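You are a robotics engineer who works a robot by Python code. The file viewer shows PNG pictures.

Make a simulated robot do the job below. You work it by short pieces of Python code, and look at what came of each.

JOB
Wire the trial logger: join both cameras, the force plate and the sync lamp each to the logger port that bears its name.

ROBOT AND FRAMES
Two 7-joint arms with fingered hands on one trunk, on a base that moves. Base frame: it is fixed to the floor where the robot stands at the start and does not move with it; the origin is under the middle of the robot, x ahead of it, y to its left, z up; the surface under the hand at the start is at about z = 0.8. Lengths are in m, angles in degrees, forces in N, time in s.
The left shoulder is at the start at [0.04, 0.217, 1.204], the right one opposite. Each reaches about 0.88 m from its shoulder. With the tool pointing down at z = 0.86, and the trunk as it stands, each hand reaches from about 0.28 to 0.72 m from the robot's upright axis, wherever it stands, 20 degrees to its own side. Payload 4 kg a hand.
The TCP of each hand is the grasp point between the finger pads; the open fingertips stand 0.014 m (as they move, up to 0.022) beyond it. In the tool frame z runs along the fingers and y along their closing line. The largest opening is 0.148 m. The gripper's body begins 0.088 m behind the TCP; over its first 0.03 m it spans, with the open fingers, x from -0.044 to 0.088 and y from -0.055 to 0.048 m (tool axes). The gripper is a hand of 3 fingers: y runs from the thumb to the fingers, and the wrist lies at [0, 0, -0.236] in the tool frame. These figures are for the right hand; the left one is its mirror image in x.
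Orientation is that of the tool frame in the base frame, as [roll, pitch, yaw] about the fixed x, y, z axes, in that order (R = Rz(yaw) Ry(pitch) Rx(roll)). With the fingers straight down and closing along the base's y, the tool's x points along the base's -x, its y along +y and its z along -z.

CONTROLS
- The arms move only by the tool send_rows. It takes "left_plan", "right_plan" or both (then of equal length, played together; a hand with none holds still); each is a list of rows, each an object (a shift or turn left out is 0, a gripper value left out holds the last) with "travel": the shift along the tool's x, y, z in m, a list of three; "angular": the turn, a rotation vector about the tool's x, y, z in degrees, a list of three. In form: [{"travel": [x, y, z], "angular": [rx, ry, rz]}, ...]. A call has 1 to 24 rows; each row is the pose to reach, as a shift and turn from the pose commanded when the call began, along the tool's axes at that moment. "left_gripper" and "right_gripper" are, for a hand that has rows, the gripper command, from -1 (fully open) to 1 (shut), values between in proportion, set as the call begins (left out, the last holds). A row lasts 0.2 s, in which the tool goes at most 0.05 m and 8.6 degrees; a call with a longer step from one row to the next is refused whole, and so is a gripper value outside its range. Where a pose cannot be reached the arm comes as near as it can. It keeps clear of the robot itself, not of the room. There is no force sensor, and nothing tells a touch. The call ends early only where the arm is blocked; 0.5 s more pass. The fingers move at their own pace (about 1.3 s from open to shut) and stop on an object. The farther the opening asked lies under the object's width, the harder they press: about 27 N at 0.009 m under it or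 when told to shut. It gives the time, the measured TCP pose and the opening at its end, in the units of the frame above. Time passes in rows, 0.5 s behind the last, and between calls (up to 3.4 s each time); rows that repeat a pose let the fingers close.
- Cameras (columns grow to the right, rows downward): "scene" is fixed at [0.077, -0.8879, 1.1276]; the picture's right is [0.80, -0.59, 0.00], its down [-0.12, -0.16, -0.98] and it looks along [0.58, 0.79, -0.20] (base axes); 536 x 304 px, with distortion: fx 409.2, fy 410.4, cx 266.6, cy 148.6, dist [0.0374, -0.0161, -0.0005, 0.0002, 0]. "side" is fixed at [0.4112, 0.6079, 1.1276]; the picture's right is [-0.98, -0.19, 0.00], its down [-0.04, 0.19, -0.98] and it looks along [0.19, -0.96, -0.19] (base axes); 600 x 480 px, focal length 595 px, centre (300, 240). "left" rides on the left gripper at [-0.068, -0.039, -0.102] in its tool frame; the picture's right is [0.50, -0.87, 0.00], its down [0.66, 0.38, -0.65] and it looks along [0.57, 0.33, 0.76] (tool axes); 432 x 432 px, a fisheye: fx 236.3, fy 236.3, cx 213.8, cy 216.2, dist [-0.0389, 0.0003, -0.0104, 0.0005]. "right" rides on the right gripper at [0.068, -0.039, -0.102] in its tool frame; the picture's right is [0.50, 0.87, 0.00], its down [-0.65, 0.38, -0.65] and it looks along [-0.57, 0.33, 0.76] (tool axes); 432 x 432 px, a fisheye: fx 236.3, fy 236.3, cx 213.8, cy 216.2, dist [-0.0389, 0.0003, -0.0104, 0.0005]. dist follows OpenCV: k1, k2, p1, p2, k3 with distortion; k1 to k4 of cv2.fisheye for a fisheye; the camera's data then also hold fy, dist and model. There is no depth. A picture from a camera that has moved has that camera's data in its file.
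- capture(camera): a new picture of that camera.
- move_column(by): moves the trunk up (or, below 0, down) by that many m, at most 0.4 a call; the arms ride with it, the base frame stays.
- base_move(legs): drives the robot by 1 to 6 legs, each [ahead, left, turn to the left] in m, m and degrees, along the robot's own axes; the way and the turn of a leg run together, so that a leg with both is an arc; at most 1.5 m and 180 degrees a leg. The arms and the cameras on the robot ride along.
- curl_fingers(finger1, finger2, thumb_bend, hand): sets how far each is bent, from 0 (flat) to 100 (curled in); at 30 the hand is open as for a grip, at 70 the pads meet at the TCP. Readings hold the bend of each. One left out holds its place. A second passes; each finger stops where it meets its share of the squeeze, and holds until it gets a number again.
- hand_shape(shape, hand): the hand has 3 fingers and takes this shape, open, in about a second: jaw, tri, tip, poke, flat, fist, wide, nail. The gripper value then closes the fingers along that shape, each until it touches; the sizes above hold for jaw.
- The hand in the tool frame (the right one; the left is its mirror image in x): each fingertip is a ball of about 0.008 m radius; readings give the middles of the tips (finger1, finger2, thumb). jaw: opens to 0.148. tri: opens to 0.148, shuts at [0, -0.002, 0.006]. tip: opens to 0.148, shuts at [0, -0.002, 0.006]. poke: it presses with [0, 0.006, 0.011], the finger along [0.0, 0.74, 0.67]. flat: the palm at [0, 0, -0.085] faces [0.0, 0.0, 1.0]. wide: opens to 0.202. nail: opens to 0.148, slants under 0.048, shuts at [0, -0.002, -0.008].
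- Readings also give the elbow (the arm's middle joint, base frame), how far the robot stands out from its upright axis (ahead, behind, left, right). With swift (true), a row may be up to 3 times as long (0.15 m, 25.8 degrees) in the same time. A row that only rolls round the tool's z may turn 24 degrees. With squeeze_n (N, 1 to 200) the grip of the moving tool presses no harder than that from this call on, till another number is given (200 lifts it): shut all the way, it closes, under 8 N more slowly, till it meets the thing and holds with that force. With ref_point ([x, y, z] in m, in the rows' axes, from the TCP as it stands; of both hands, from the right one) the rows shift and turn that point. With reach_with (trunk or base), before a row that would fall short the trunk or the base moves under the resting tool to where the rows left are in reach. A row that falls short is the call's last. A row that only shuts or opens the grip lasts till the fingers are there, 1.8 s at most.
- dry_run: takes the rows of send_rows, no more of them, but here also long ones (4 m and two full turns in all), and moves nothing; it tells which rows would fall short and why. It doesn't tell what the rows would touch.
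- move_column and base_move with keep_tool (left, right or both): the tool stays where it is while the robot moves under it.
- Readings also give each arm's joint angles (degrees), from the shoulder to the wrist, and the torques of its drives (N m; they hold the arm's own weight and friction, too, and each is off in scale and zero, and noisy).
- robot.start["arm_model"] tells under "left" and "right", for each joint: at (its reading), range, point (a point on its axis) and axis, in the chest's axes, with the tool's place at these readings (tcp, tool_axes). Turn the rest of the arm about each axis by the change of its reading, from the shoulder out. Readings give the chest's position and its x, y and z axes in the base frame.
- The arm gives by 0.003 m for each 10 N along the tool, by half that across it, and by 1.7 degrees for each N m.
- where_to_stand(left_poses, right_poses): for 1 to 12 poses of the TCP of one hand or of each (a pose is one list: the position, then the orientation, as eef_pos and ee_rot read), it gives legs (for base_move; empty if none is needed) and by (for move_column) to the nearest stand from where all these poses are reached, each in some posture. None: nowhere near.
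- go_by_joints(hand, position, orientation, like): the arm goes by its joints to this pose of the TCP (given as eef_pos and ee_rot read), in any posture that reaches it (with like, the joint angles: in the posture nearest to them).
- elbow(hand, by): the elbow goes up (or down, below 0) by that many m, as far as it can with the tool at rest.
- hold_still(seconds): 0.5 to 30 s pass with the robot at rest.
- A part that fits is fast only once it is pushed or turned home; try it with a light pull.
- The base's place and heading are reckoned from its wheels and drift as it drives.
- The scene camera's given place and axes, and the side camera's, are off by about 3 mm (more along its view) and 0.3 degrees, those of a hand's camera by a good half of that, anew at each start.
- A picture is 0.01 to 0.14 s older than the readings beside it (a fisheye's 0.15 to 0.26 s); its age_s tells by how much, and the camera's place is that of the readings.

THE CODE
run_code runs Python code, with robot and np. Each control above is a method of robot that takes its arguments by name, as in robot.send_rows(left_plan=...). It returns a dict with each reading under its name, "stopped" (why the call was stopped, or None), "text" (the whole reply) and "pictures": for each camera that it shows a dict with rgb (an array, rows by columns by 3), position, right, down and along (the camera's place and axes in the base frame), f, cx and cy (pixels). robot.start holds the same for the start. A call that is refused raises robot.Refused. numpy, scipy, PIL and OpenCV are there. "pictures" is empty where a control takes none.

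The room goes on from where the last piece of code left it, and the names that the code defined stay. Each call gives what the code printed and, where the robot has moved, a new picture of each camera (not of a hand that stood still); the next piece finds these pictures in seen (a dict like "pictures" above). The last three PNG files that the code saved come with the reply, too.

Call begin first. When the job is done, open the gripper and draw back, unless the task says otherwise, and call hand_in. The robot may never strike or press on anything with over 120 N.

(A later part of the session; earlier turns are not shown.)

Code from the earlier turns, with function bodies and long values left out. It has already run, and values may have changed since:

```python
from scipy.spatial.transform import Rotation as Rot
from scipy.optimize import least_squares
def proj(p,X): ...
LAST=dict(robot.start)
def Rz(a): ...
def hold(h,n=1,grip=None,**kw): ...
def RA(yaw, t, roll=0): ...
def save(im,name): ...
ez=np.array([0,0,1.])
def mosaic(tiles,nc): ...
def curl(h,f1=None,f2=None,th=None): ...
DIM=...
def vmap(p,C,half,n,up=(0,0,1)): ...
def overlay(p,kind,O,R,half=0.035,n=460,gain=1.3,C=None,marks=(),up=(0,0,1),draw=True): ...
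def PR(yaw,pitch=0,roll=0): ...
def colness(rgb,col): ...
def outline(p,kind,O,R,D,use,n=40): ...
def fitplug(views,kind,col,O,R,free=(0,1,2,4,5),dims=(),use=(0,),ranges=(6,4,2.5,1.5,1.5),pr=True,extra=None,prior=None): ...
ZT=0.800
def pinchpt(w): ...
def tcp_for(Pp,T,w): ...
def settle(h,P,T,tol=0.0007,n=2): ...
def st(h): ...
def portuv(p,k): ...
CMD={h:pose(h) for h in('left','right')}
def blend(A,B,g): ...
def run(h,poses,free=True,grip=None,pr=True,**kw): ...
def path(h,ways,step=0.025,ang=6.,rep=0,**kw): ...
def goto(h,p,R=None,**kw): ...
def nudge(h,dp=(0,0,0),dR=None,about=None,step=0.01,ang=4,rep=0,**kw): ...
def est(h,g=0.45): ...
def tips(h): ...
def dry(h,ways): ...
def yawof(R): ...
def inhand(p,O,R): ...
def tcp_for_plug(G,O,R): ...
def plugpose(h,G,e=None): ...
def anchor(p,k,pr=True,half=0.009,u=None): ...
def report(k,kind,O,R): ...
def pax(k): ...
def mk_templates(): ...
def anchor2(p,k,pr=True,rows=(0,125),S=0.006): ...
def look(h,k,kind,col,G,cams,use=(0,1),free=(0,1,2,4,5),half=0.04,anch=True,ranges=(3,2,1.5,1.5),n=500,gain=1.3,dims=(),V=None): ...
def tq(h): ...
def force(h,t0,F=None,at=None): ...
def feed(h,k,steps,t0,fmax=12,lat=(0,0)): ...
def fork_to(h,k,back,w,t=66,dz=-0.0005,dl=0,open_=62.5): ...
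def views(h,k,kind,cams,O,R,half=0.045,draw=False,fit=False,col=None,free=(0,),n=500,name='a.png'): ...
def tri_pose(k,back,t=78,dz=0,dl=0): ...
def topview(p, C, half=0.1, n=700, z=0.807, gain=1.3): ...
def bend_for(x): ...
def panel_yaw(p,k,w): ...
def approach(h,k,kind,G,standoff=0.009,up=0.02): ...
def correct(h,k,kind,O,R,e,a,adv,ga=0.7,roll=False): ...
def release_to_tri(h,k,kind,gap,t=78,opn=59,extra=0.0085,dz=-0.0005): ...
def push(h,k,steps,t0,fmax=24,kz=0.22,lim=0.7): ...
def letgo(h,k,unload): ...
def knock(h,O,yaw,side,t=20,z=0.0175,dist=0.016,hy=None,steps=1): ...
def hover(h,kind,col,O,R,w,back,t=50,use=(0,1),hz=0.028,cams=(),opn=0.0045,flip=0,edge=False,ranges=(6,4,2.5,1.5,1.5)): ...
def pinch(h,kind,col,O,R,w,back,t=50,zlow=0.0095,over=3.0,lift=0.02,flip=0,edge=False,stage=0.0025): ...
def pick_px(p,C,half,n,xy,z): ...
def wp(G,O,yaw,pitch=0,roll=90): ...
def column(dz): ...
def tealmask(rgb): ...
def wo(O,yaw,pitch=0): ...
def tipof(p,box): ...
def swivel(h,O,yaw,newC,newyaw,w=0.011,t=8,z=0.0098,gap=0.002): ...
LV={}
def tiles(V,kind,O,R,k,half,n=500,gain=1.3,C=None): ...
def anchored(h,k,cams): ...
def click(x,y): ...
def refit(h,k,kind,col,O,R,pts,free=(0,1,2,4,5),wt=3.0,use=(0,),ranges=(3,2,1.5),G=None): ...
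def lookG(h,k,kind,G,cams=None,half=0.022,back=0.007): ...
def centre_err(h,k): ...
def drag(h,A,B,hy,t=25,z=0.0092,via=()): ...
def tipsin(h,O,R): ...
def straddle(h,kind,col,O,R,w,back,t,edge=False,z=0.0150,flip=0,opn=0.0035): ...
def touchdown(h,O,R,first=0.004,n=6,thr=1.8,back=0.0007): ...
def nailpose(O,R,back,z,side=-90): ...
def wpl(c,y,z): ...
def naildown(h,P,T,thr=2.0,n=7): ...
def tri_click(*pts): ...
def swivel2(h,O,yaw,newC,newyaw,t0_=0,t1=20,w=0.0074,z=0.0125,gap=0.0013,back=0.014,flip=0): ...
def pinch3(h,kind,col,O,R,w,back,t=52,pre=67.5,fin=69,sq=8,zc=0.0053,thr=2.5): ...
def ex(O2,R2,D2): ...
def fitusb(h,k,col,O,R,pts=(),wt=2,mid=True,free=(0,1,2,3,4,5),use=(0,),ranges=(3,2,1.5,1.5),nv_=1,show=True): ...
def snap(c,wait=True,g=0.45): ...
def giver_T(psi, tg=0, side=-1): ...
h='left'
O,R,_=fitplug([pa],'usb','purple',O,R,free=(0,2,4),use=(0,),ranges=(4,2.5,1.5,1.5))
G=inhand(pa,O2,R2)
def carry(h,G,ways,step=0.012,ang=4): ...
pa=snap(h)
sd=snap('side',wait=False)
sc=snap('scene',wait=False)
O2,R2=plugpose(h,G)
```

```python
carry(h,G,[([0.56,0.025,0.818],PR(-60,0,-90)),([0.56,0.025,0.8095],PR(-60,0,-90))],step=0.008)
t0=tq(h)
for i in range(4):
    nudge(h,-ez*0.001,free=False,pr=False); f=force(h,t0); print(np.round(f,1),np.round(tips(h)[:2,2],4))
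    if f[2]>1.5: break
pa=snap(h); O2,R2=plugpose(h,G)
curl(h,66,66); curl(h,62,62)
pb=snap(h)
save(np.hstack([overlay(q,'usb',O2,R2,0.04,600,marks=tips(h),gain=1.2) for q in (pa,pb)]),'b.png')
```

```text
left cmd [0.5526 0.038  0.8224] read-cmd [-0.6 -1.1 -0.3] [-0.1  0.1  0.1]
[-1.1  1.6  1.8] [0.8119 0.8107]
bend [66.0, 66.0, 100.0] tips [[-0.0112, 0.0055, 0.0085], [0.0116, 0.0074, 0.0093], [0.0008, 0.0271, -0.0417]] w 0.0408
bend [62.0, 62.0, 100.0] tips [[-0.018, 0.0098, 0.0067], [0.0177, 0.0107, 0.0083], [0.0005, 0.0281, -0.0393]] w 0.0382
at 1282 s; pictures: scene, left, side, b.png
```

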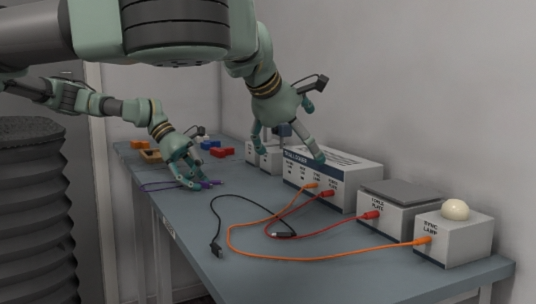

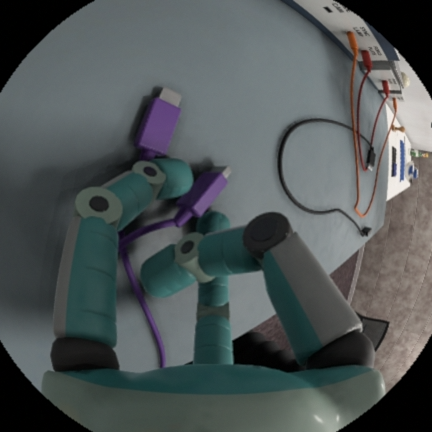

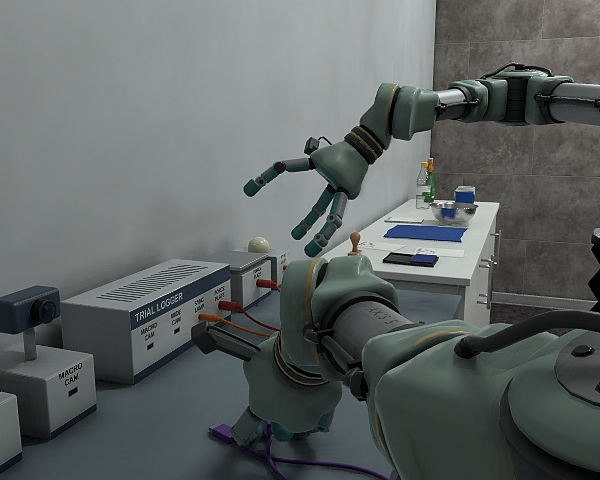

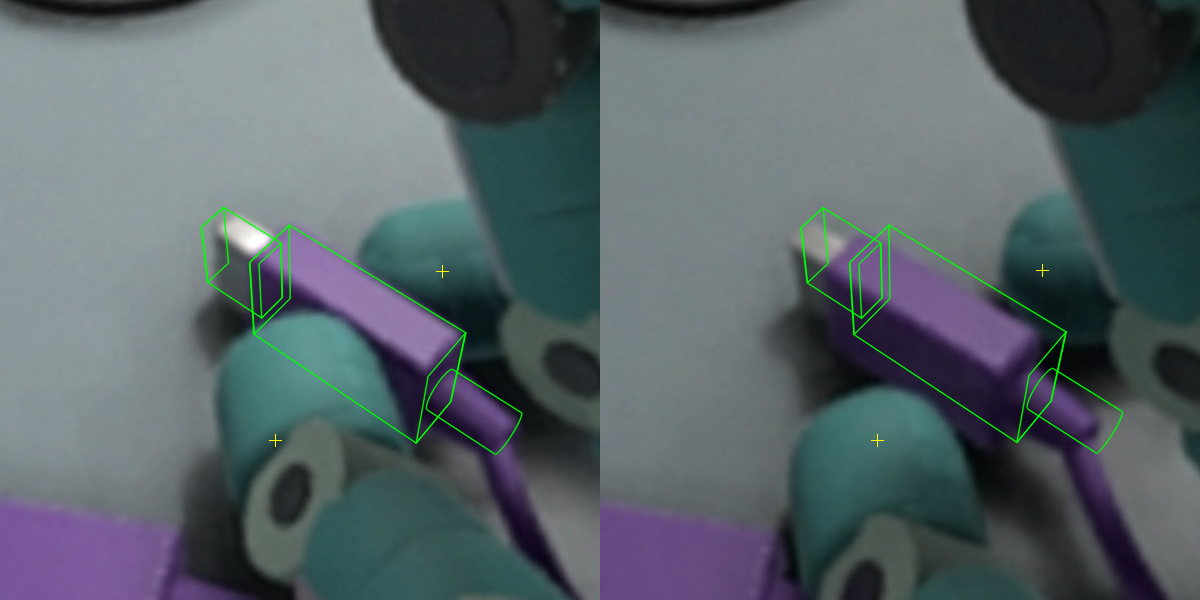

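```python
nudge('left',ez*0.03,step=0.01)
goto('left',[0.52,0.22,0.96],RA(-60,50),step=0.03)
h='right'
robot.hand_shape(shape='tip',hand=h); hold(h,1,grip=0.5,squeeze_n=12); curl(h,60,60,57); curl(h,60,60,45)
psi=-60; Tg=RA(psi,0); Th=giver_T(psi); Tm=Rot.from_rotvec(Rot.from_matrix(Th@Tg.T).as_rotvec()/2).as_matrix()@Tg
Pk=[0.557,0.033]
dry('right',[([0.56,-0.15,0.93],RA(-20,15)),(np.r_[Pk,0.87],Tg),(np.r_[Pk,0.815],Tg),(np.r_[Pk,0.88],Tg),([0.56,0.0,0.91],Tm),([0.56,0.0,0.92],Th)]);
```

```text
left cmd [0.5528 0.0378 0.8514] read-cmd [ 1.1 -1.2  0.1] [-0.1  0.1  0.1]
left cmd [0.5203 0.2199 0.9602] read-cmd [ 1.9 -0.5  1.2] [-0.1 -0.  -0.2]
bend [60.0, 60.0, 56.0] tips [[0.0227, 0.0127, 0.0053], [-0.0225, 0.0127, 0.006], [0.0003, -0.0329, 0.0057]] w 0.037
bend [60.0, 60.0, 45.0] tips [[0.0227, 0.0127, 0.0053], [-0.0225, 0.0127, 0.006], [0.0003, -0.0543, 0.0059]] w 0.0564
every row is in reach
at 1291 s; pictures: scene, right, left, side
```

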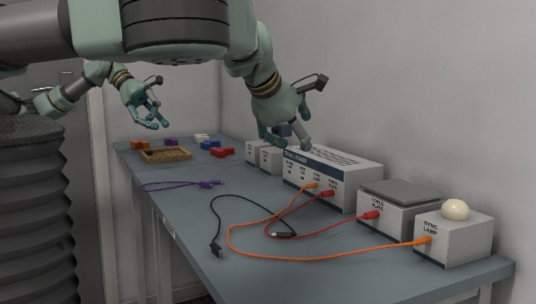

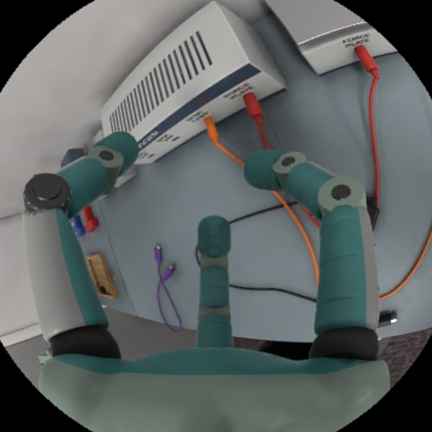

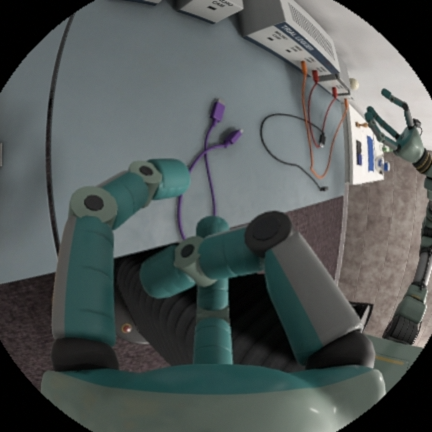

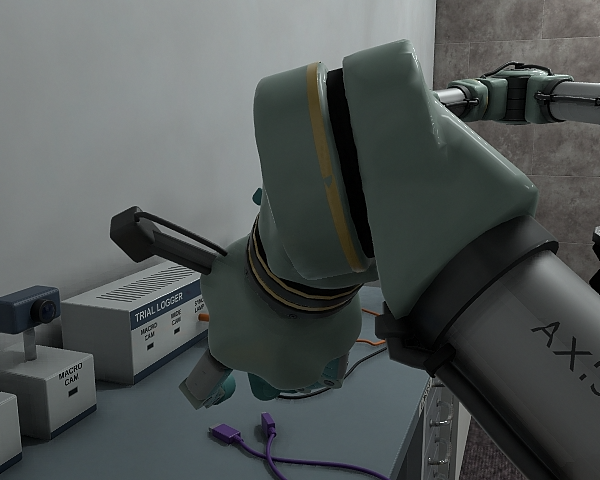

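```python
curl(h,60,60,56)
Tg=RA(-60,3)
path(h,[(np.array([0.56,-0.15,0.93]),RA(-20,15)),(np.r_[Pk,0.87],Tg),(np.r_[Pk,0.85],Tg)],step=0.025); print(LAST['right_joint angles'],LAST['right_elbow'])
pa=snap(h); pl=snap('left',wait=False); sd=snap('side',wait=False)
O,R,_=fitplug([pa,pl],'usb','purple',np.array([0.562,0.026,0.808]),PR(-60,0,-90),free=(0,2,4),use=(0,))
O,R,_=fitplug([pa,pl],'usb','purple',O,R,free=(0,1,2,3,4,5),use=(0,),ranges=(2,1.5)); print(tipsin(h,O,R))
save(np.hstack([overlay(q,'usb',O,R,0.045,550,marks=tips(h),gain=1.3) for q in (pa,pl,sd)]),'a.png')
```

```text
bend [60.0, 60.0, 56.0] tips [[0.0227, 0.0127, 0.0053], [-0.0225, 0.0127, 0.006], [0.0001, -0.0343, 0.0063]] w 0.0373
right cmd [0.5568 0.0331 0.849 ] read-cmd [-0.7  0.2 -3. ] [ 0.  -0.1 -0.1]
[100.2, -2.2, -120.2, 67.8, 132.6, -80.5, -33.3] [0.4006, -0.1748, 1.1821]
O [0.5641 0.0262 0.808 ] ypr [-61.8   0.  -90. ] {} n [78, 3] med 0.39 sd [0.17 0.3  0.91]
O [0.5637 0.0248 0.8101] ypr [-60.9   3.8 -91.8] {} n [83, 18] med 0.09 sd [0.15 0.5  0.28 0.52 0.9  1.55]
[[-25.0, -29.7, -26.1], [-25.6, -30.4, 19.1]]
at 1297 s; pictures: scene, right, side, a.png
```

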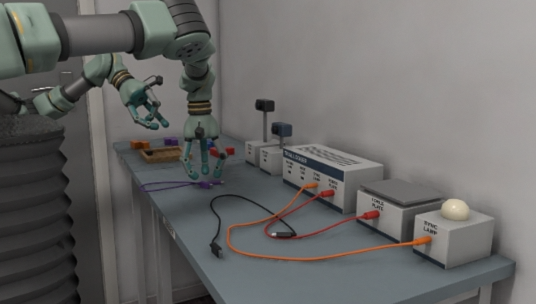

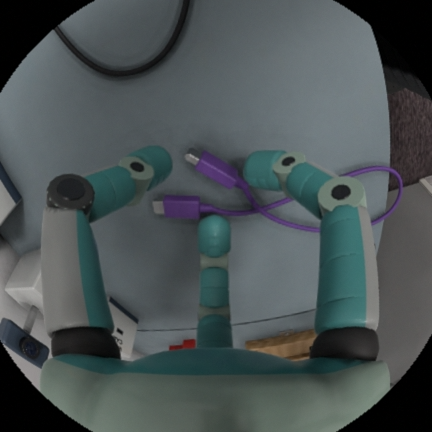

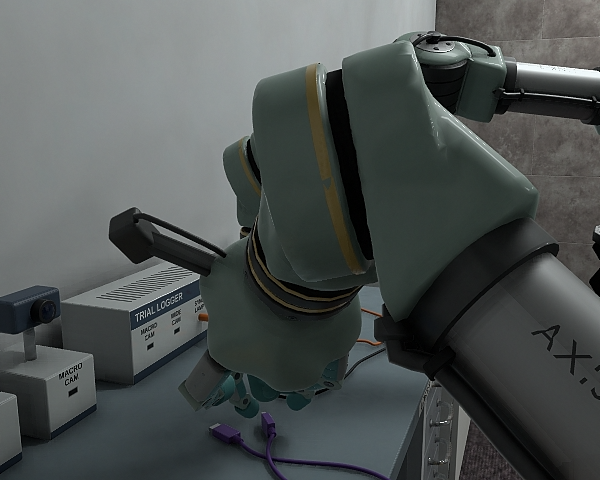

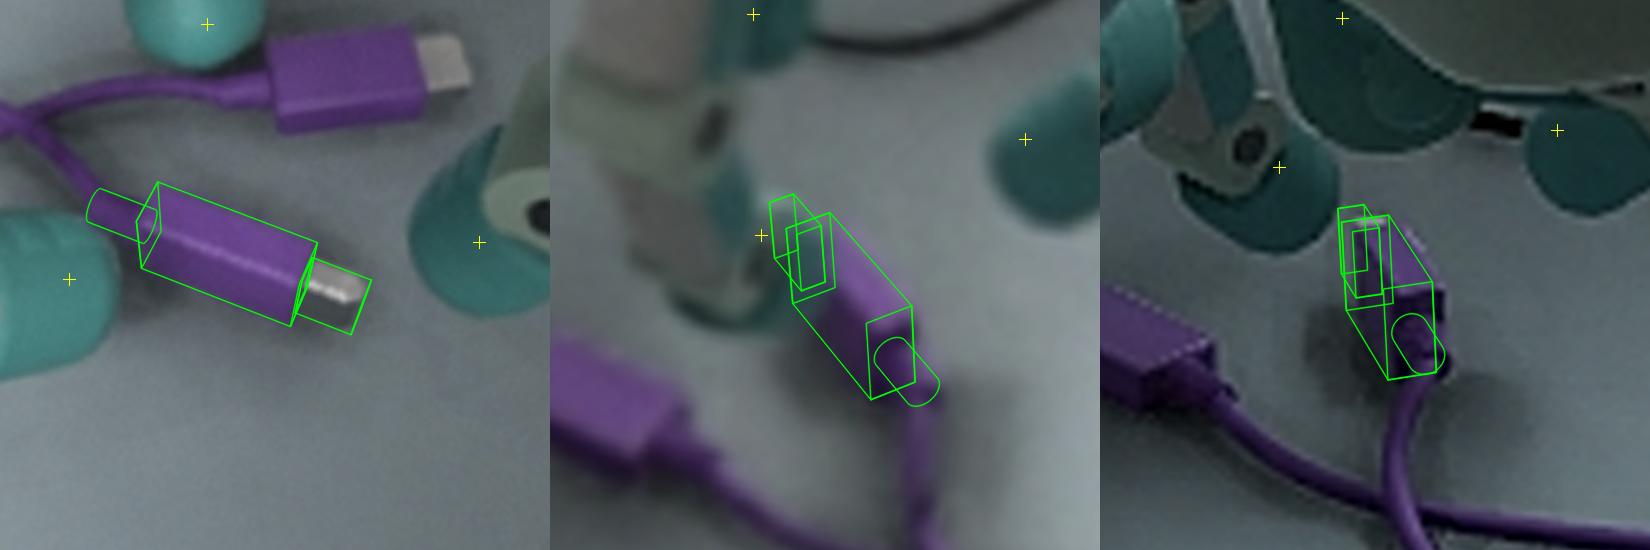

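```python
O=np.array([0.564,0.0255,0.808]); R=PR(-61.3,0,-90)
curl(h,63,63)
T=RA(yawof(R),3); Pp=O-0.008*R[:,0]; Pp[2]=ZT+0.030
goto(h,tcp_for(Pp,T,0.008),T,step=0.008); Pp[2]=ZT+0.019
goto(h,tcp_for(Pp,T,0.008),T,step=0.005)
pa=snap(h); sd=snap('side',wait=False); O,R,_=fitplug([pa],'usb','purple',O,R,free=(0,2,4),use=(0,),ranges=(4,2.5,1.5,1.5)); print(tipsin(h,O,R))
save(np.hstack([overlay(q,'usb',O,R,0.04,600,marks=tips(h),gain=1.3) for q in (pa,sd)]),'a.png')
```

```text
bend [63.0, 63.0, 56.0] tips [[0.0176, 0.0108, 0.0062], [-0.0176, 0.0105, 0.0062], [0.0001, -0.0343, 0.0063]] w 0.0334
right cmd [0.5637 0.0261 0.8359] read-cmd [ 0.6 -0.6 -1.8] [-0.1  0.   0.2]
right cmd [0.5637 0.0262 0.8255] read-cmd [ 0.6 -0.3  0.7] [-0.1  0.  -0.3]
O [0.5637 0.026  0.808 ] ypr [-63.8   0.  -90. ] {} n [56] med 0.13 sd [0.16 0.15 0.57]
[[-9.8, -11.0, -17.7], [-10.9, -11.0, 17.4]]
at 1301 s; pictures: scene, right, side, a.png
```

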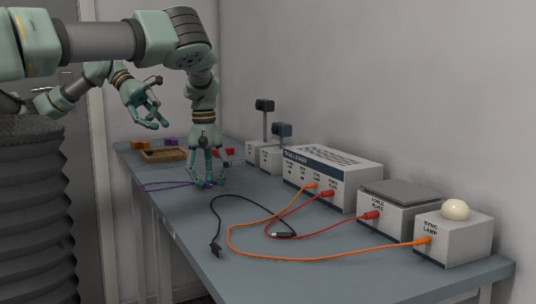

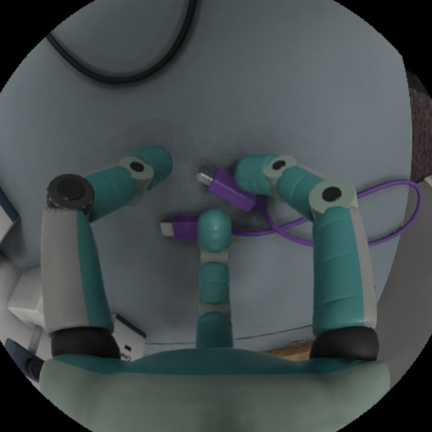

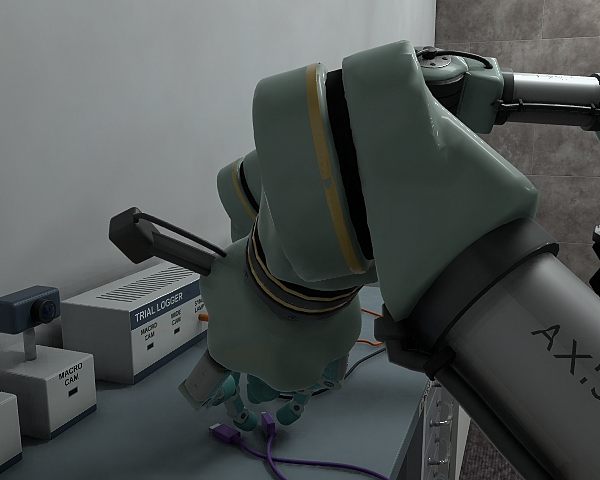

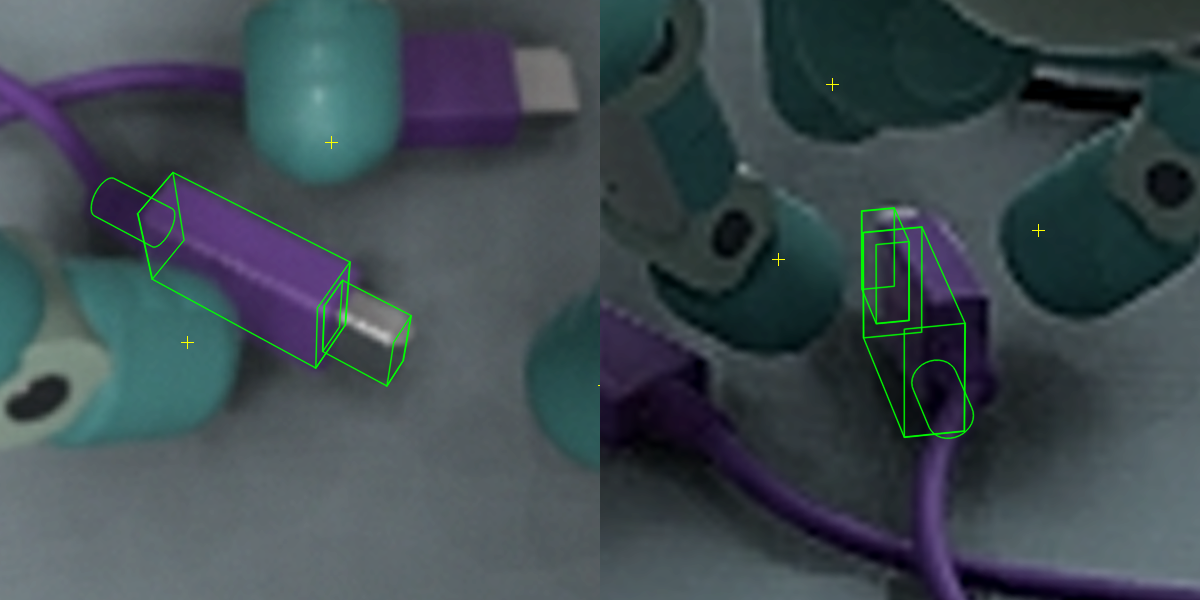

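```python
nudge(h,-ez*0.006-R[:,0]*0.002,Rz(-1.5),free=False,step=0.003); curl(h,66,66); nudge(h,-ez*0.003,free=False,step=0.003); print(tipsin(h,O,R))
curl(h,70,70); print(tipsin(h,O,R))
nudge(h,ez*0.02,step=0.004,free=False)
pa=snap(h); sd=snap('side',wait=False)
O2,R2,_=fitplug([pa],'usb','purple',O+ez*0.02,R,free=(0,1,2,4,5),use=(0,),ranges=(4,3,2.5,1.5,1.5)); print(tipsin(h,O2,R2))
G=inhand(pa,O2,R2)
save(np.hstack([overlay(q,'usb',O2,R2,0.04,600,marks=tips(h),gain=1.3) for q in (pa,sd)]),'a.png')
```

```text
right cmd [0.5628 0.028  0.8195] read-cmd [ 0.7 -0.  -0.7] [-0.2  0.1  0.3]
bend [66.0, 66.0, 56.0] tips [[0.0139, 0.0083, 0.0061], [-0.0135, 0.008, 0.0067], [0.0001, -0.0343, 0.0063]] w 0.0289
right cmd [0.5628 0.028  0.8165] read-cmd [ 0.8  0.9 -0.1] [-0.2  0.1  0.2]
[[-10.1, -2.0, -13.4], [-10.2, -1.3, 14.0]]
bend [67.0, 67.0, 56.0] tips [[0.0109, 0.0044, 0.0077], [-0.0114, 0.0053, 0.0076], [0.0001, -0.0343, 0.0063]] w 0.0258
[[-6.3, -0.7, -10.0], [-7.6, -0.8, 12.3]]
right cmd [0.5628 0.028  0.8365] read-cmd [ 1.3  1.3 -0.5] [-0.   0.1  0.3]
O [0.5598 0.0117 0.8508] ypr [-69.5 -22.9 -86.4] {} n [21] med 0.06 sd [ 3.7   5.04  2.48  6.78 11.1 ]
[[-24.5, 13.7, -3.0], [-27.7, 13.7, 19.1]]
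at 1307 s; pictures: scene, right, side, a.png
```

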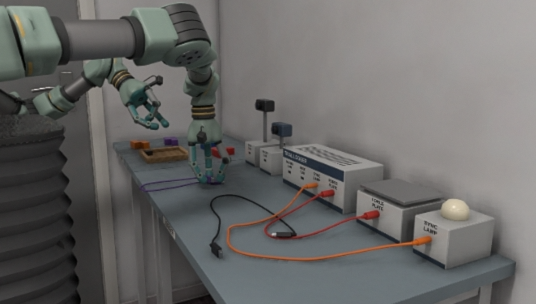

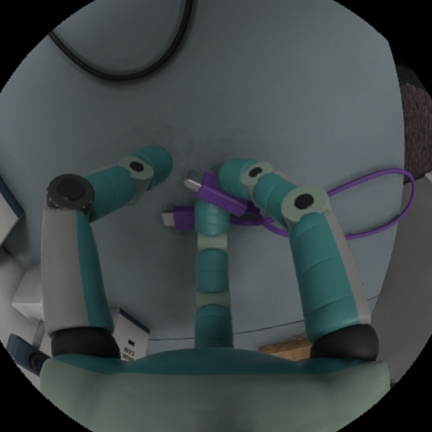

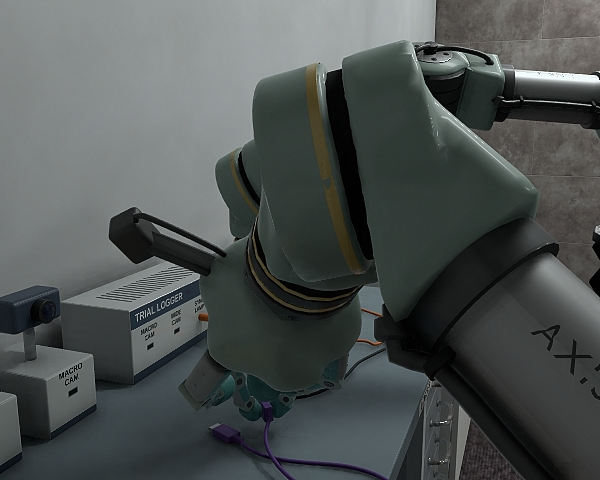

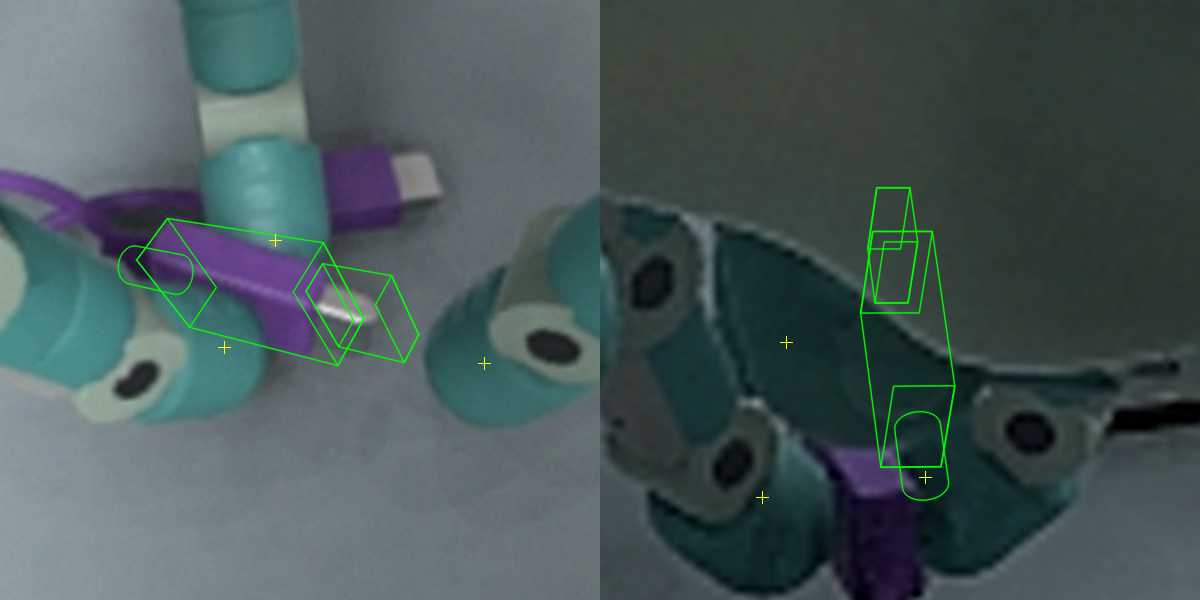

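```python
GR=inhand(pa,O+ez*0.02,R)
psi=-60; HO=np.array([0.565,0.0,0.93])
carry(h,GR,[([0.564,0.02,0.875],PR(psi,0,-90)),([0.565,0.01,0.915],PR(psi,0,-45)),(HO,PR(psi,0,0))],step=0.012,ang=4)
print(LAST['right_joint angles'],LAST['right_elbow'],LAST['right_bend'])
pa=snap(h); pl=snap('left',wait=False); sd=snap('side',wait=False); sc=snap('scene',wait=False)
O,R=plugpose(h,GR)
tiles([pa,pl,sc],'usb',O,R,None,0.035,C=O-0.012*R[:,0],gain=1.5)
```

```text
right cmd [ 0.5566 -0.0022  0.9308] read-cmd [ 0.1 -0.1 -0. ] [0.1 0.2 0. ]
[77.8, 27.8, -117.1, 120.9, -7.3, -89.6, 47.4] [0.3679, -0.3616, 1.0494] [67.0, 67.0, 56.0]
at 1314 s; pictures: scene, right, side, a.png
```

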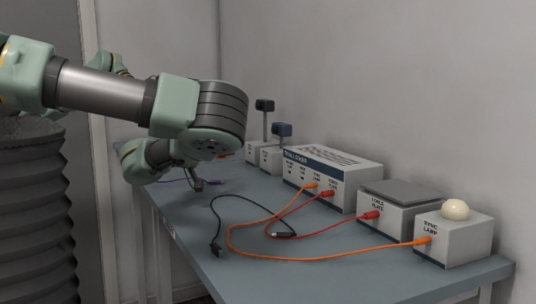

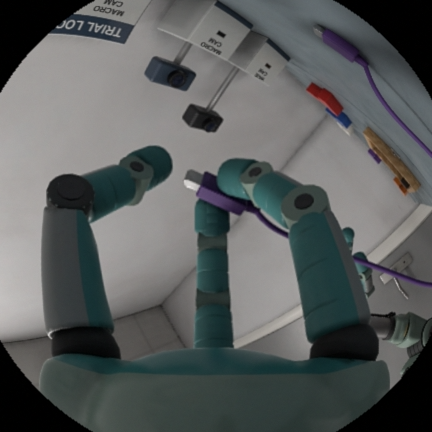

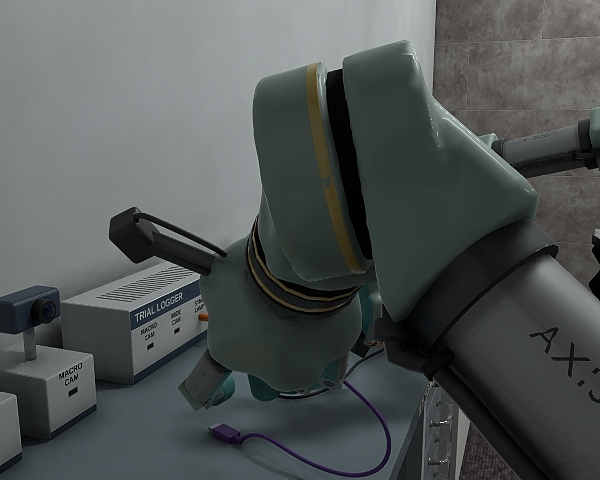

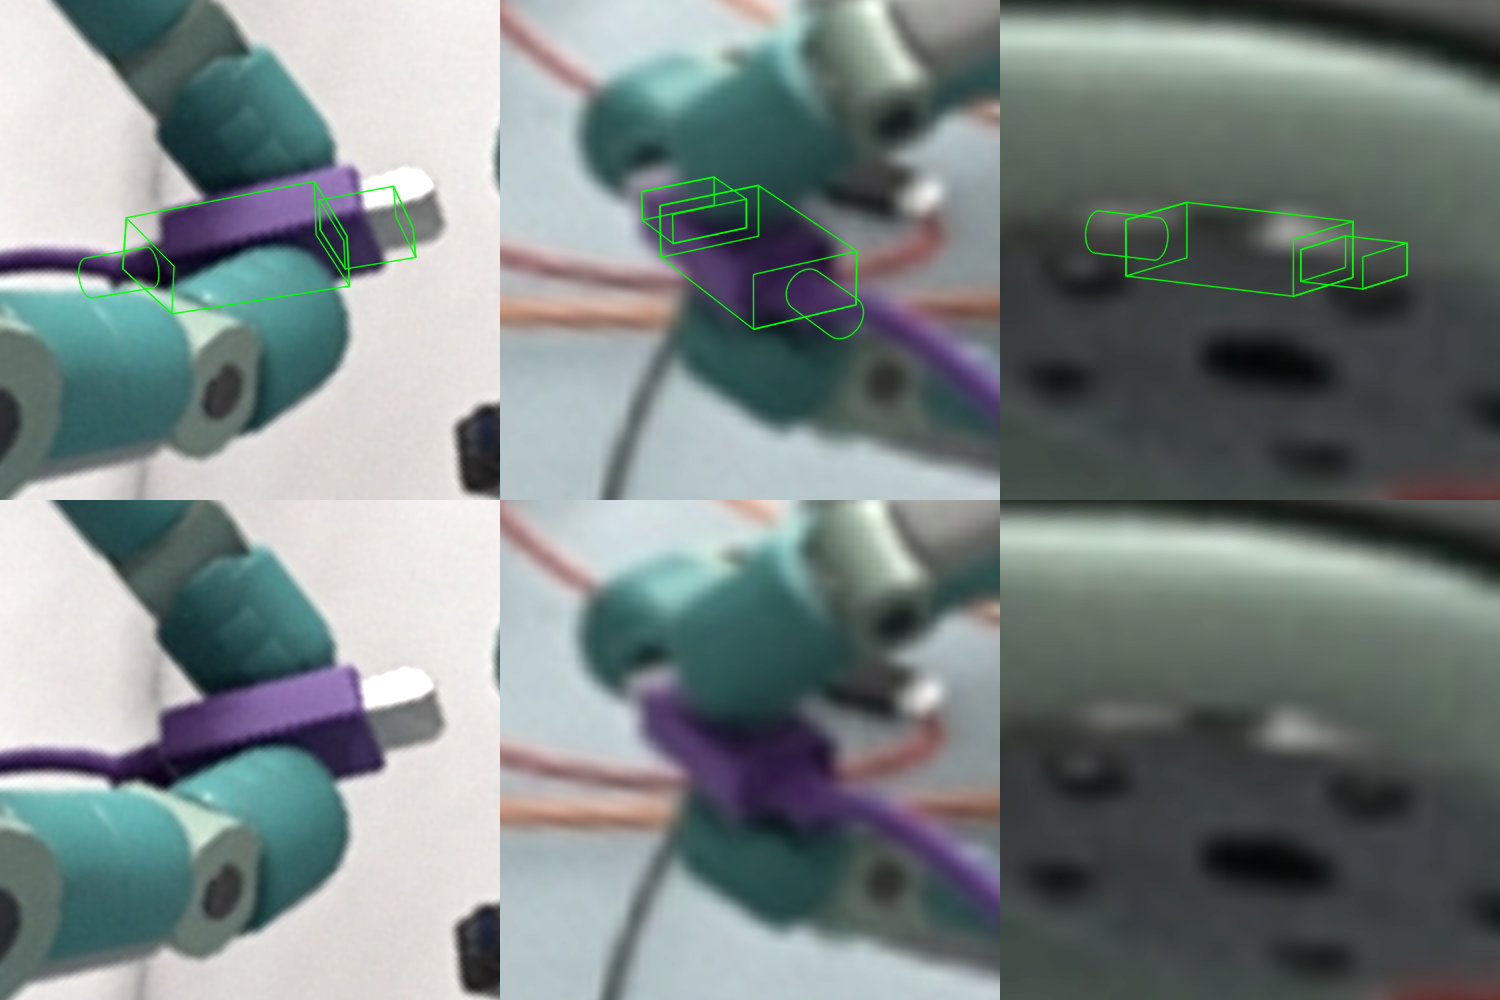

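```python
O1=O+R[:,0]*0.005
O1,R1,_=fitplug([pa,pl],'usb','purple',O1,R,free=(0,1,2,3,4,5),use=(0,),ranges=(4,3,2,1.5,1.5)); print('giver tips',tipsin('right',O1,R1))
GR=inhand(pa,O1,R1)
h='left'; curl(h,62,62,100)
T=RA(yawof(R1),52); Pp=O1-0.022*R1[:,0]
path(h,[(tcp_for(Pp-R1[:,0]*0.08+ez*0.03,T,0.016),T),(tcp_for(Pp-R1[:,0]*0.035+ez*0.012,T,0.016),T)],step=0.015); print(LAST['left_joint angles'])
pl=snap('left'); pa=snap('right',wait=False); sd=snap('side',wait=False)
O,R=plugpose('right',GR)
tiles([pa,pl,sd],'usb',O,R,None,0.045,C=O-0.02*R[:,0],gain=1.3)
```

```text
O [ 0.5708 -0.0014  0.9343] ypr [-52.   -9.6  -0.3] {} n [41, 10] med 0.18 sd [0.13 0.69 0.43 1.72 1.27 1.22]
giver tips [[-13.0, -3.3, -12.6], [-10.3, -2.2, 7.9]]
bend [62.0, 62.0, 100.0] tips [[-0.0185, 0.0107, 0.0059], [0.02, 0.0126, 0.0063], [-0.0002, 0.0278, -0.0381]] w 0.0367
left cmd [0.5369 0.0419 0.9484] read-cmd [-1.   0.2  1.5] [-0.  -0.3 -0.1]
[46.1, 27.3, -34.3, 120.4, 84.2, -96.5, -142.5]
at 1320 s; pictures: scene, left, side, a.png
```

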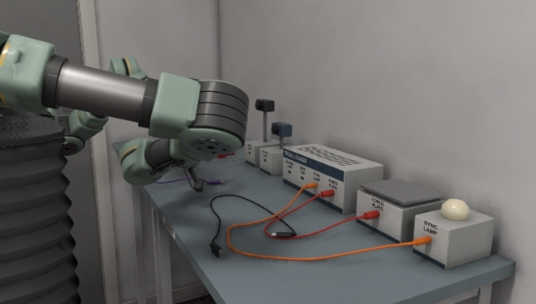

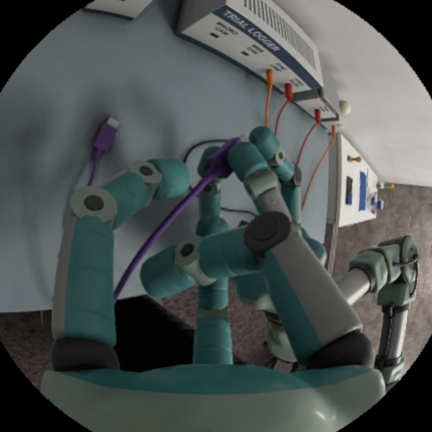

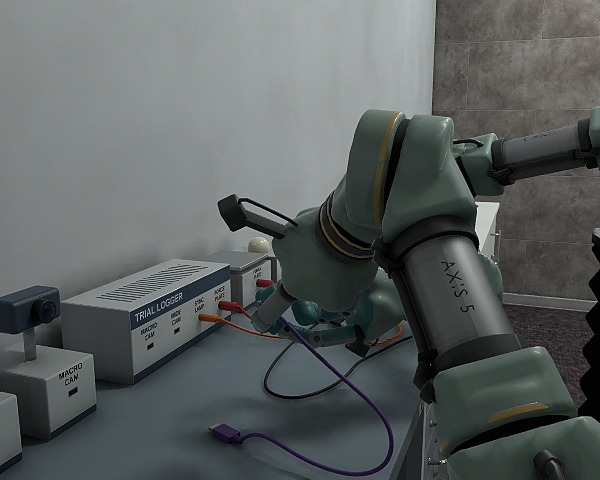

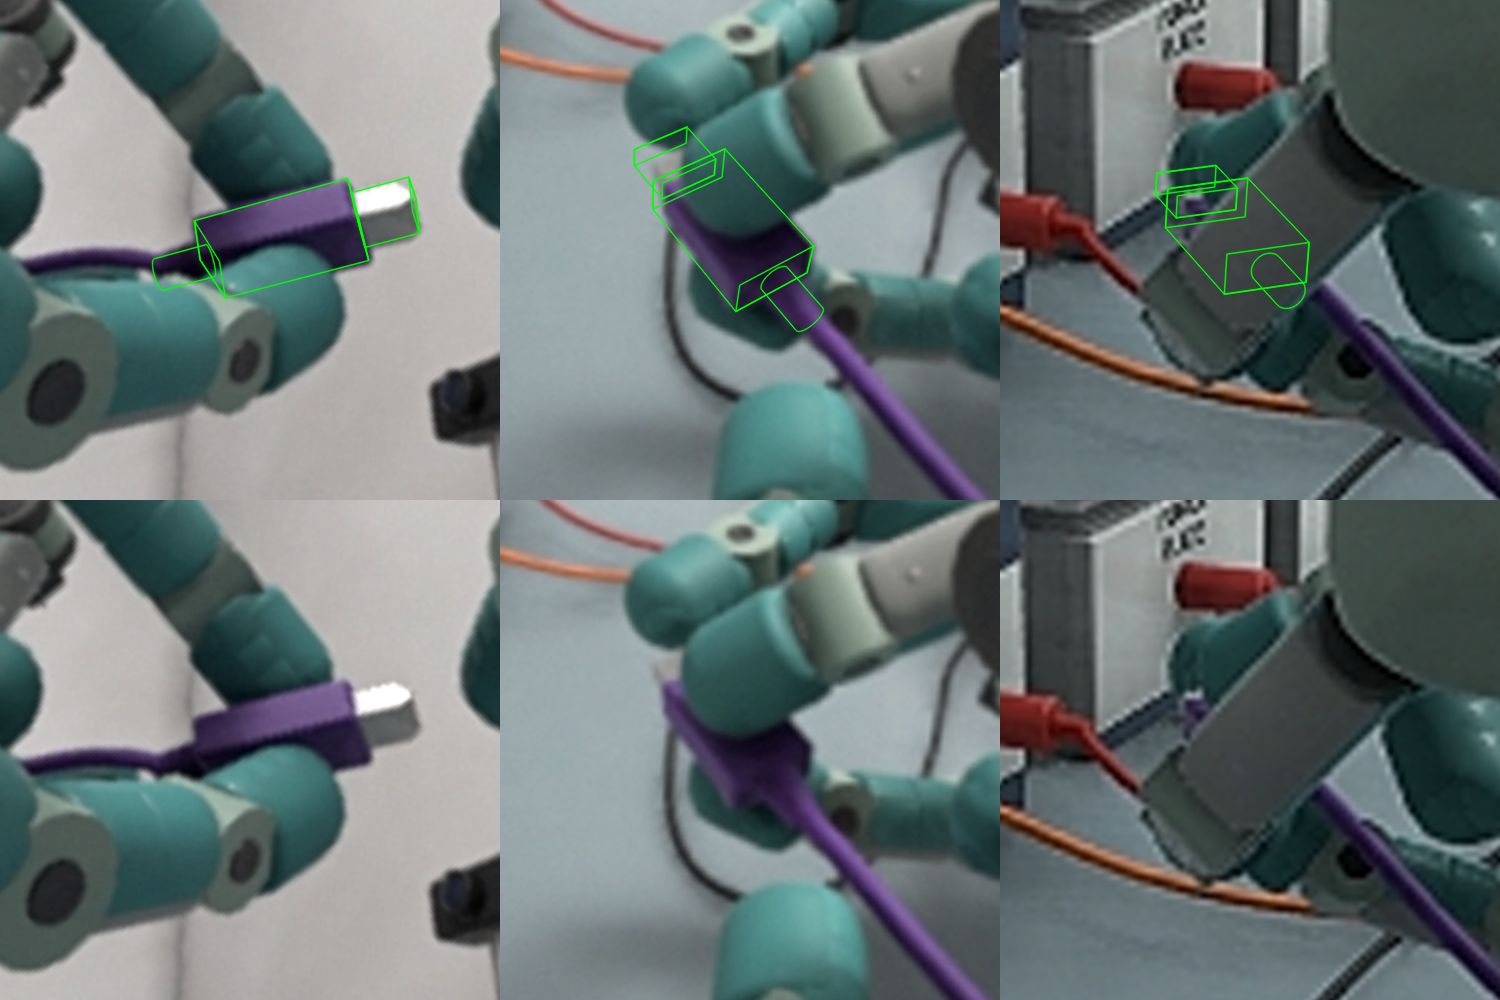

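```python
def fitpass(V,col,O,R,giver='right',ranges=(3,2,1.5,1.5),pts=(),wt=2,use=(0,),half=0.045):
    p=[q for q in V if q['cam']==giver][0]; Pt,Tt=p['tcp']; tp=Pt+np.array(LAST[giver+'_fingertips'][:2])@Tt.T; c=tp.mean(0); ax=Tt[:,0]
    ob=[(click(*xy),np.array(m,float)*1e-3) for xy,m in pts]
    def ex(O2,R2,D2):
        r=[(proj(LV['V'][i],O2+R2@m)[0]-u) for (i,u),m in ob]*int(wt)
        r+=[np.array([(c-O2)@R2[:,2]*1000*0.8]*3),np.degrees([ax@R2[:,0],ax@R2[:,1]])*0.15]
        return np.concatenate(r)
    O,R,_=fitplug(V,'usb',col,O,R,free=(0,1,2,3,4,5),use=use,ranges=ranges,extra=ex)
    print('res',np.round(ex(O,R,None)[:2*len(ob)],1))
    for hh in('right','left'):
        q=[q for q in V if q['cam']==hh]
        if q: Pt,Tt=q[0]['tcp']; print(hh,'tips',np.round((Pt+np.array(LAST[hh+'_fingertips'][:2])@Tt.T-O)@R*1000,1).tolist())
    return O,R
O,R=fitpass([pa,pl],'purple',O,R)
tiles([pa,pl],'usb',O,R,None,0.03,n=600,C=O-0.014*R[:,0],gain=1.6); print(LAST['left_elbow'])
```

```text
O [ 0.5682 -0.0026  0.9324] ypr [-62.1  -2.    3.2] {} n [28, 26] med 0.15 sd [0.22 0.25 0.49 2.94 2.11 1.23]
res []
right tips [[-10.4, -3.1, -12.1], [-10.6, -0.9, 8.5]]
left tips [[-59.1, 11.1, 5.9], [-53.3, -27.0, 6.0]]
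[0.3, 0.3699, 0.9202]
at 1320 s; pictures: a.png
```

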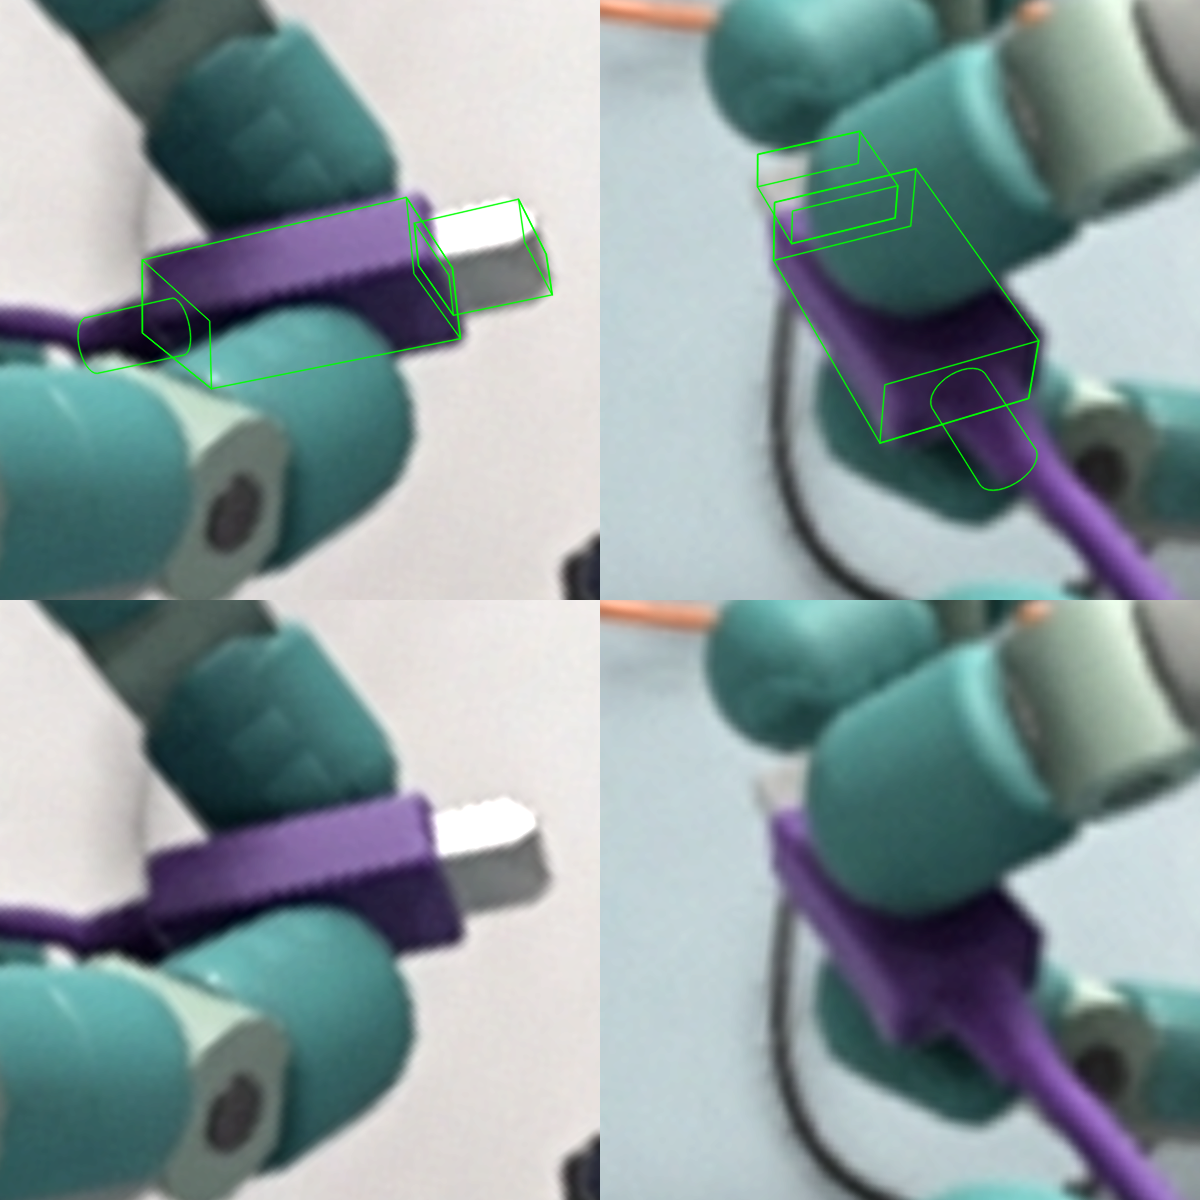

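```python
def fit2(O,R,pts,giver='right',sd_off=2.0,D=None):
    # joint fit of clicks; view of the giver may be offset against the receiver's; result is in the receiver's frame
    V=LV['V']; ob=[(click(*xy),np.array(m,float)*1e-3) for xy,m in pts]
    p=[q for q in V if q['cam']==giver][0]; Pt,Tt=p['tcp']; c=Pt+Tt@np.array(LAST[giver+'_fingertips'][:2]).mean(0); ax=Tt[:,0]
    def app(x): return O+x[:3]*1e-3,R@Rot.from_rotvec(x[3:6],degrees=True).as_matrix(),x[6:]*1e-3
    def res(x):
        O2,R2,d=app(x); r=[(proj(V[i],O2+R2@m+(d if V[i]['cam']==giver else 0))[0]-u)/0.5 for (i,u),m in ob]
        r+=[x[6:]/sd_off,[(c-O2-d)@R2[:,2]*1000/1.5],np.degrees([ax@R2[:,0],ax@R2[:,1]])/4]
        return np.concatenate(r)
    s=least_squares(res,np.zeros(9),loss='soft_l1'); O2,R2,d=app(s.x)
    print('O',O2,'ypr',np.round(Rot.from_matrix(R2).as_euler('ZYX',degrees=True),1),'offset',np.round(d*1000,1),'res px',np.round(s.fun[:2*len(ob)]*0.5,1),'sd',np.round(np.sqrt(np.diag(np.linalg.inv(s.jac.T@s.jac))),1))
    for q in V:
        if q['cam'] in CMD: Pt,Tt=q['tcp']; print(q['cam'],'tips',np.round((Pt+np.array(LAST[q['cam']+'_fingertips'][:2])@Tt.T-O2-(d if q['cam']==giver else 0))@R2*1000,1).tolist())
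    W=[dict(q,position=q['position']-d) if q['cam']==giver else q for q in V]
    n=LV['n']; save(mosaic([overlay(q,'usb',O2,R2,LV['half'],n,C=LV['C'],gain=1.6) for q in W],len(W)),'b.png')
    return O2,R2,d
O,R,d=fit2(O,R,[((423,790),(0,-8,4)),((437,848),(0,-8,-4)),((466,939),(0,8,-4)),((146,856),(-27.5,-8,4)),((149,920),(-27.5,-8,-4)),
 ((771,816),(0,8,4)),((772,861),(0,8,-4)),((895,1048),(-27.5,8,-4)),((1044,931),(-27.5,-8,4)),((1036,987),(-27.5,-8,-4))])
```

```text
O [ 0.569  -0.0039  0.9318] ypr [-57.4  -6.   -3.5] offset [-0.6  0.   0.9] res px [-0.3  1.   1.2 -0.3 -0.1 -0.2 -0.4  0.2  0.3 -0.3  0.6 -0.5 -0.3  0.1 -0.   0.4 -0.5 -0.2  0.4  0.1] sd [0.3 1.2 1.2 1.5 1.2 1.1 0.8 1.2 1.2]
right tips [[-12.6, -0.4, -11.6], [-11.3, -0.5, 9.1]]
left tips [[-58.9, 14.8, 12.3], [-56.3, -23.4, 7.9]]
at 1320 s; pictures: b.png
```

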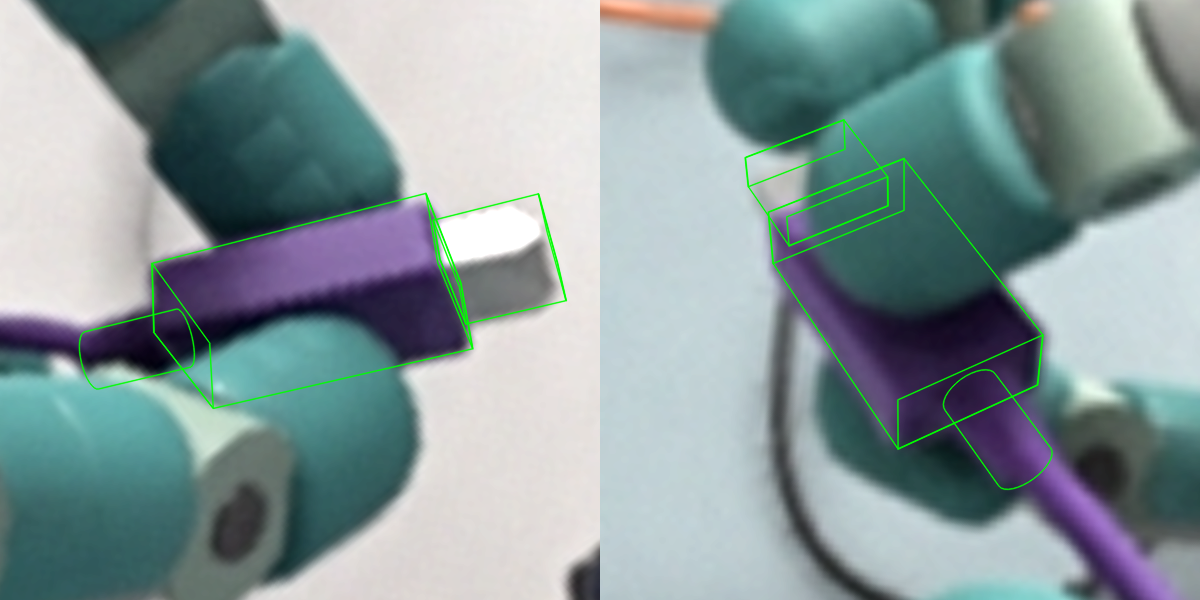

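```python
DIM['usb']['pl']=0.009
PIN=np.array([0,0.009,0.0072])
def recv_pose(O,R,s,t=52,dz=0): T=R@RA(0,t); return O+R@np.array([s,0,dz])*1e-3-T@PIN,T
h='left'
path(h,[recv_pose(O,R,-50,dz=3),recv_pose(O,R,-33)],step=0.006,ang=3)
def lookpass(O,R,half=0.03):
    pl=snap('left',g=0.35); pa=snap('right',wait=False,g=0.35); tiles([pa,pl],'usb',O,R,None,half,n=600,C=O-0.018*R[:,0],gain=1.6); print(tipsin('left',O,R),LAST['left_bend'],LAST['right_bend'])
lookpass(O,R)
```

```text
left cmd [0.5511 0.0252 0.9397] read-cmd [-0.8 -0.3 -0. ] [-0.1 -0.1  0.2]
[[-35.0, 18.1, -0.7], [-35.8, -20.4, -2.5]] [62.0, 62.0, 100.0] [67.0, 67.0, 56.0]
at 1323 s; pictures: scene, left, side, a.png
```

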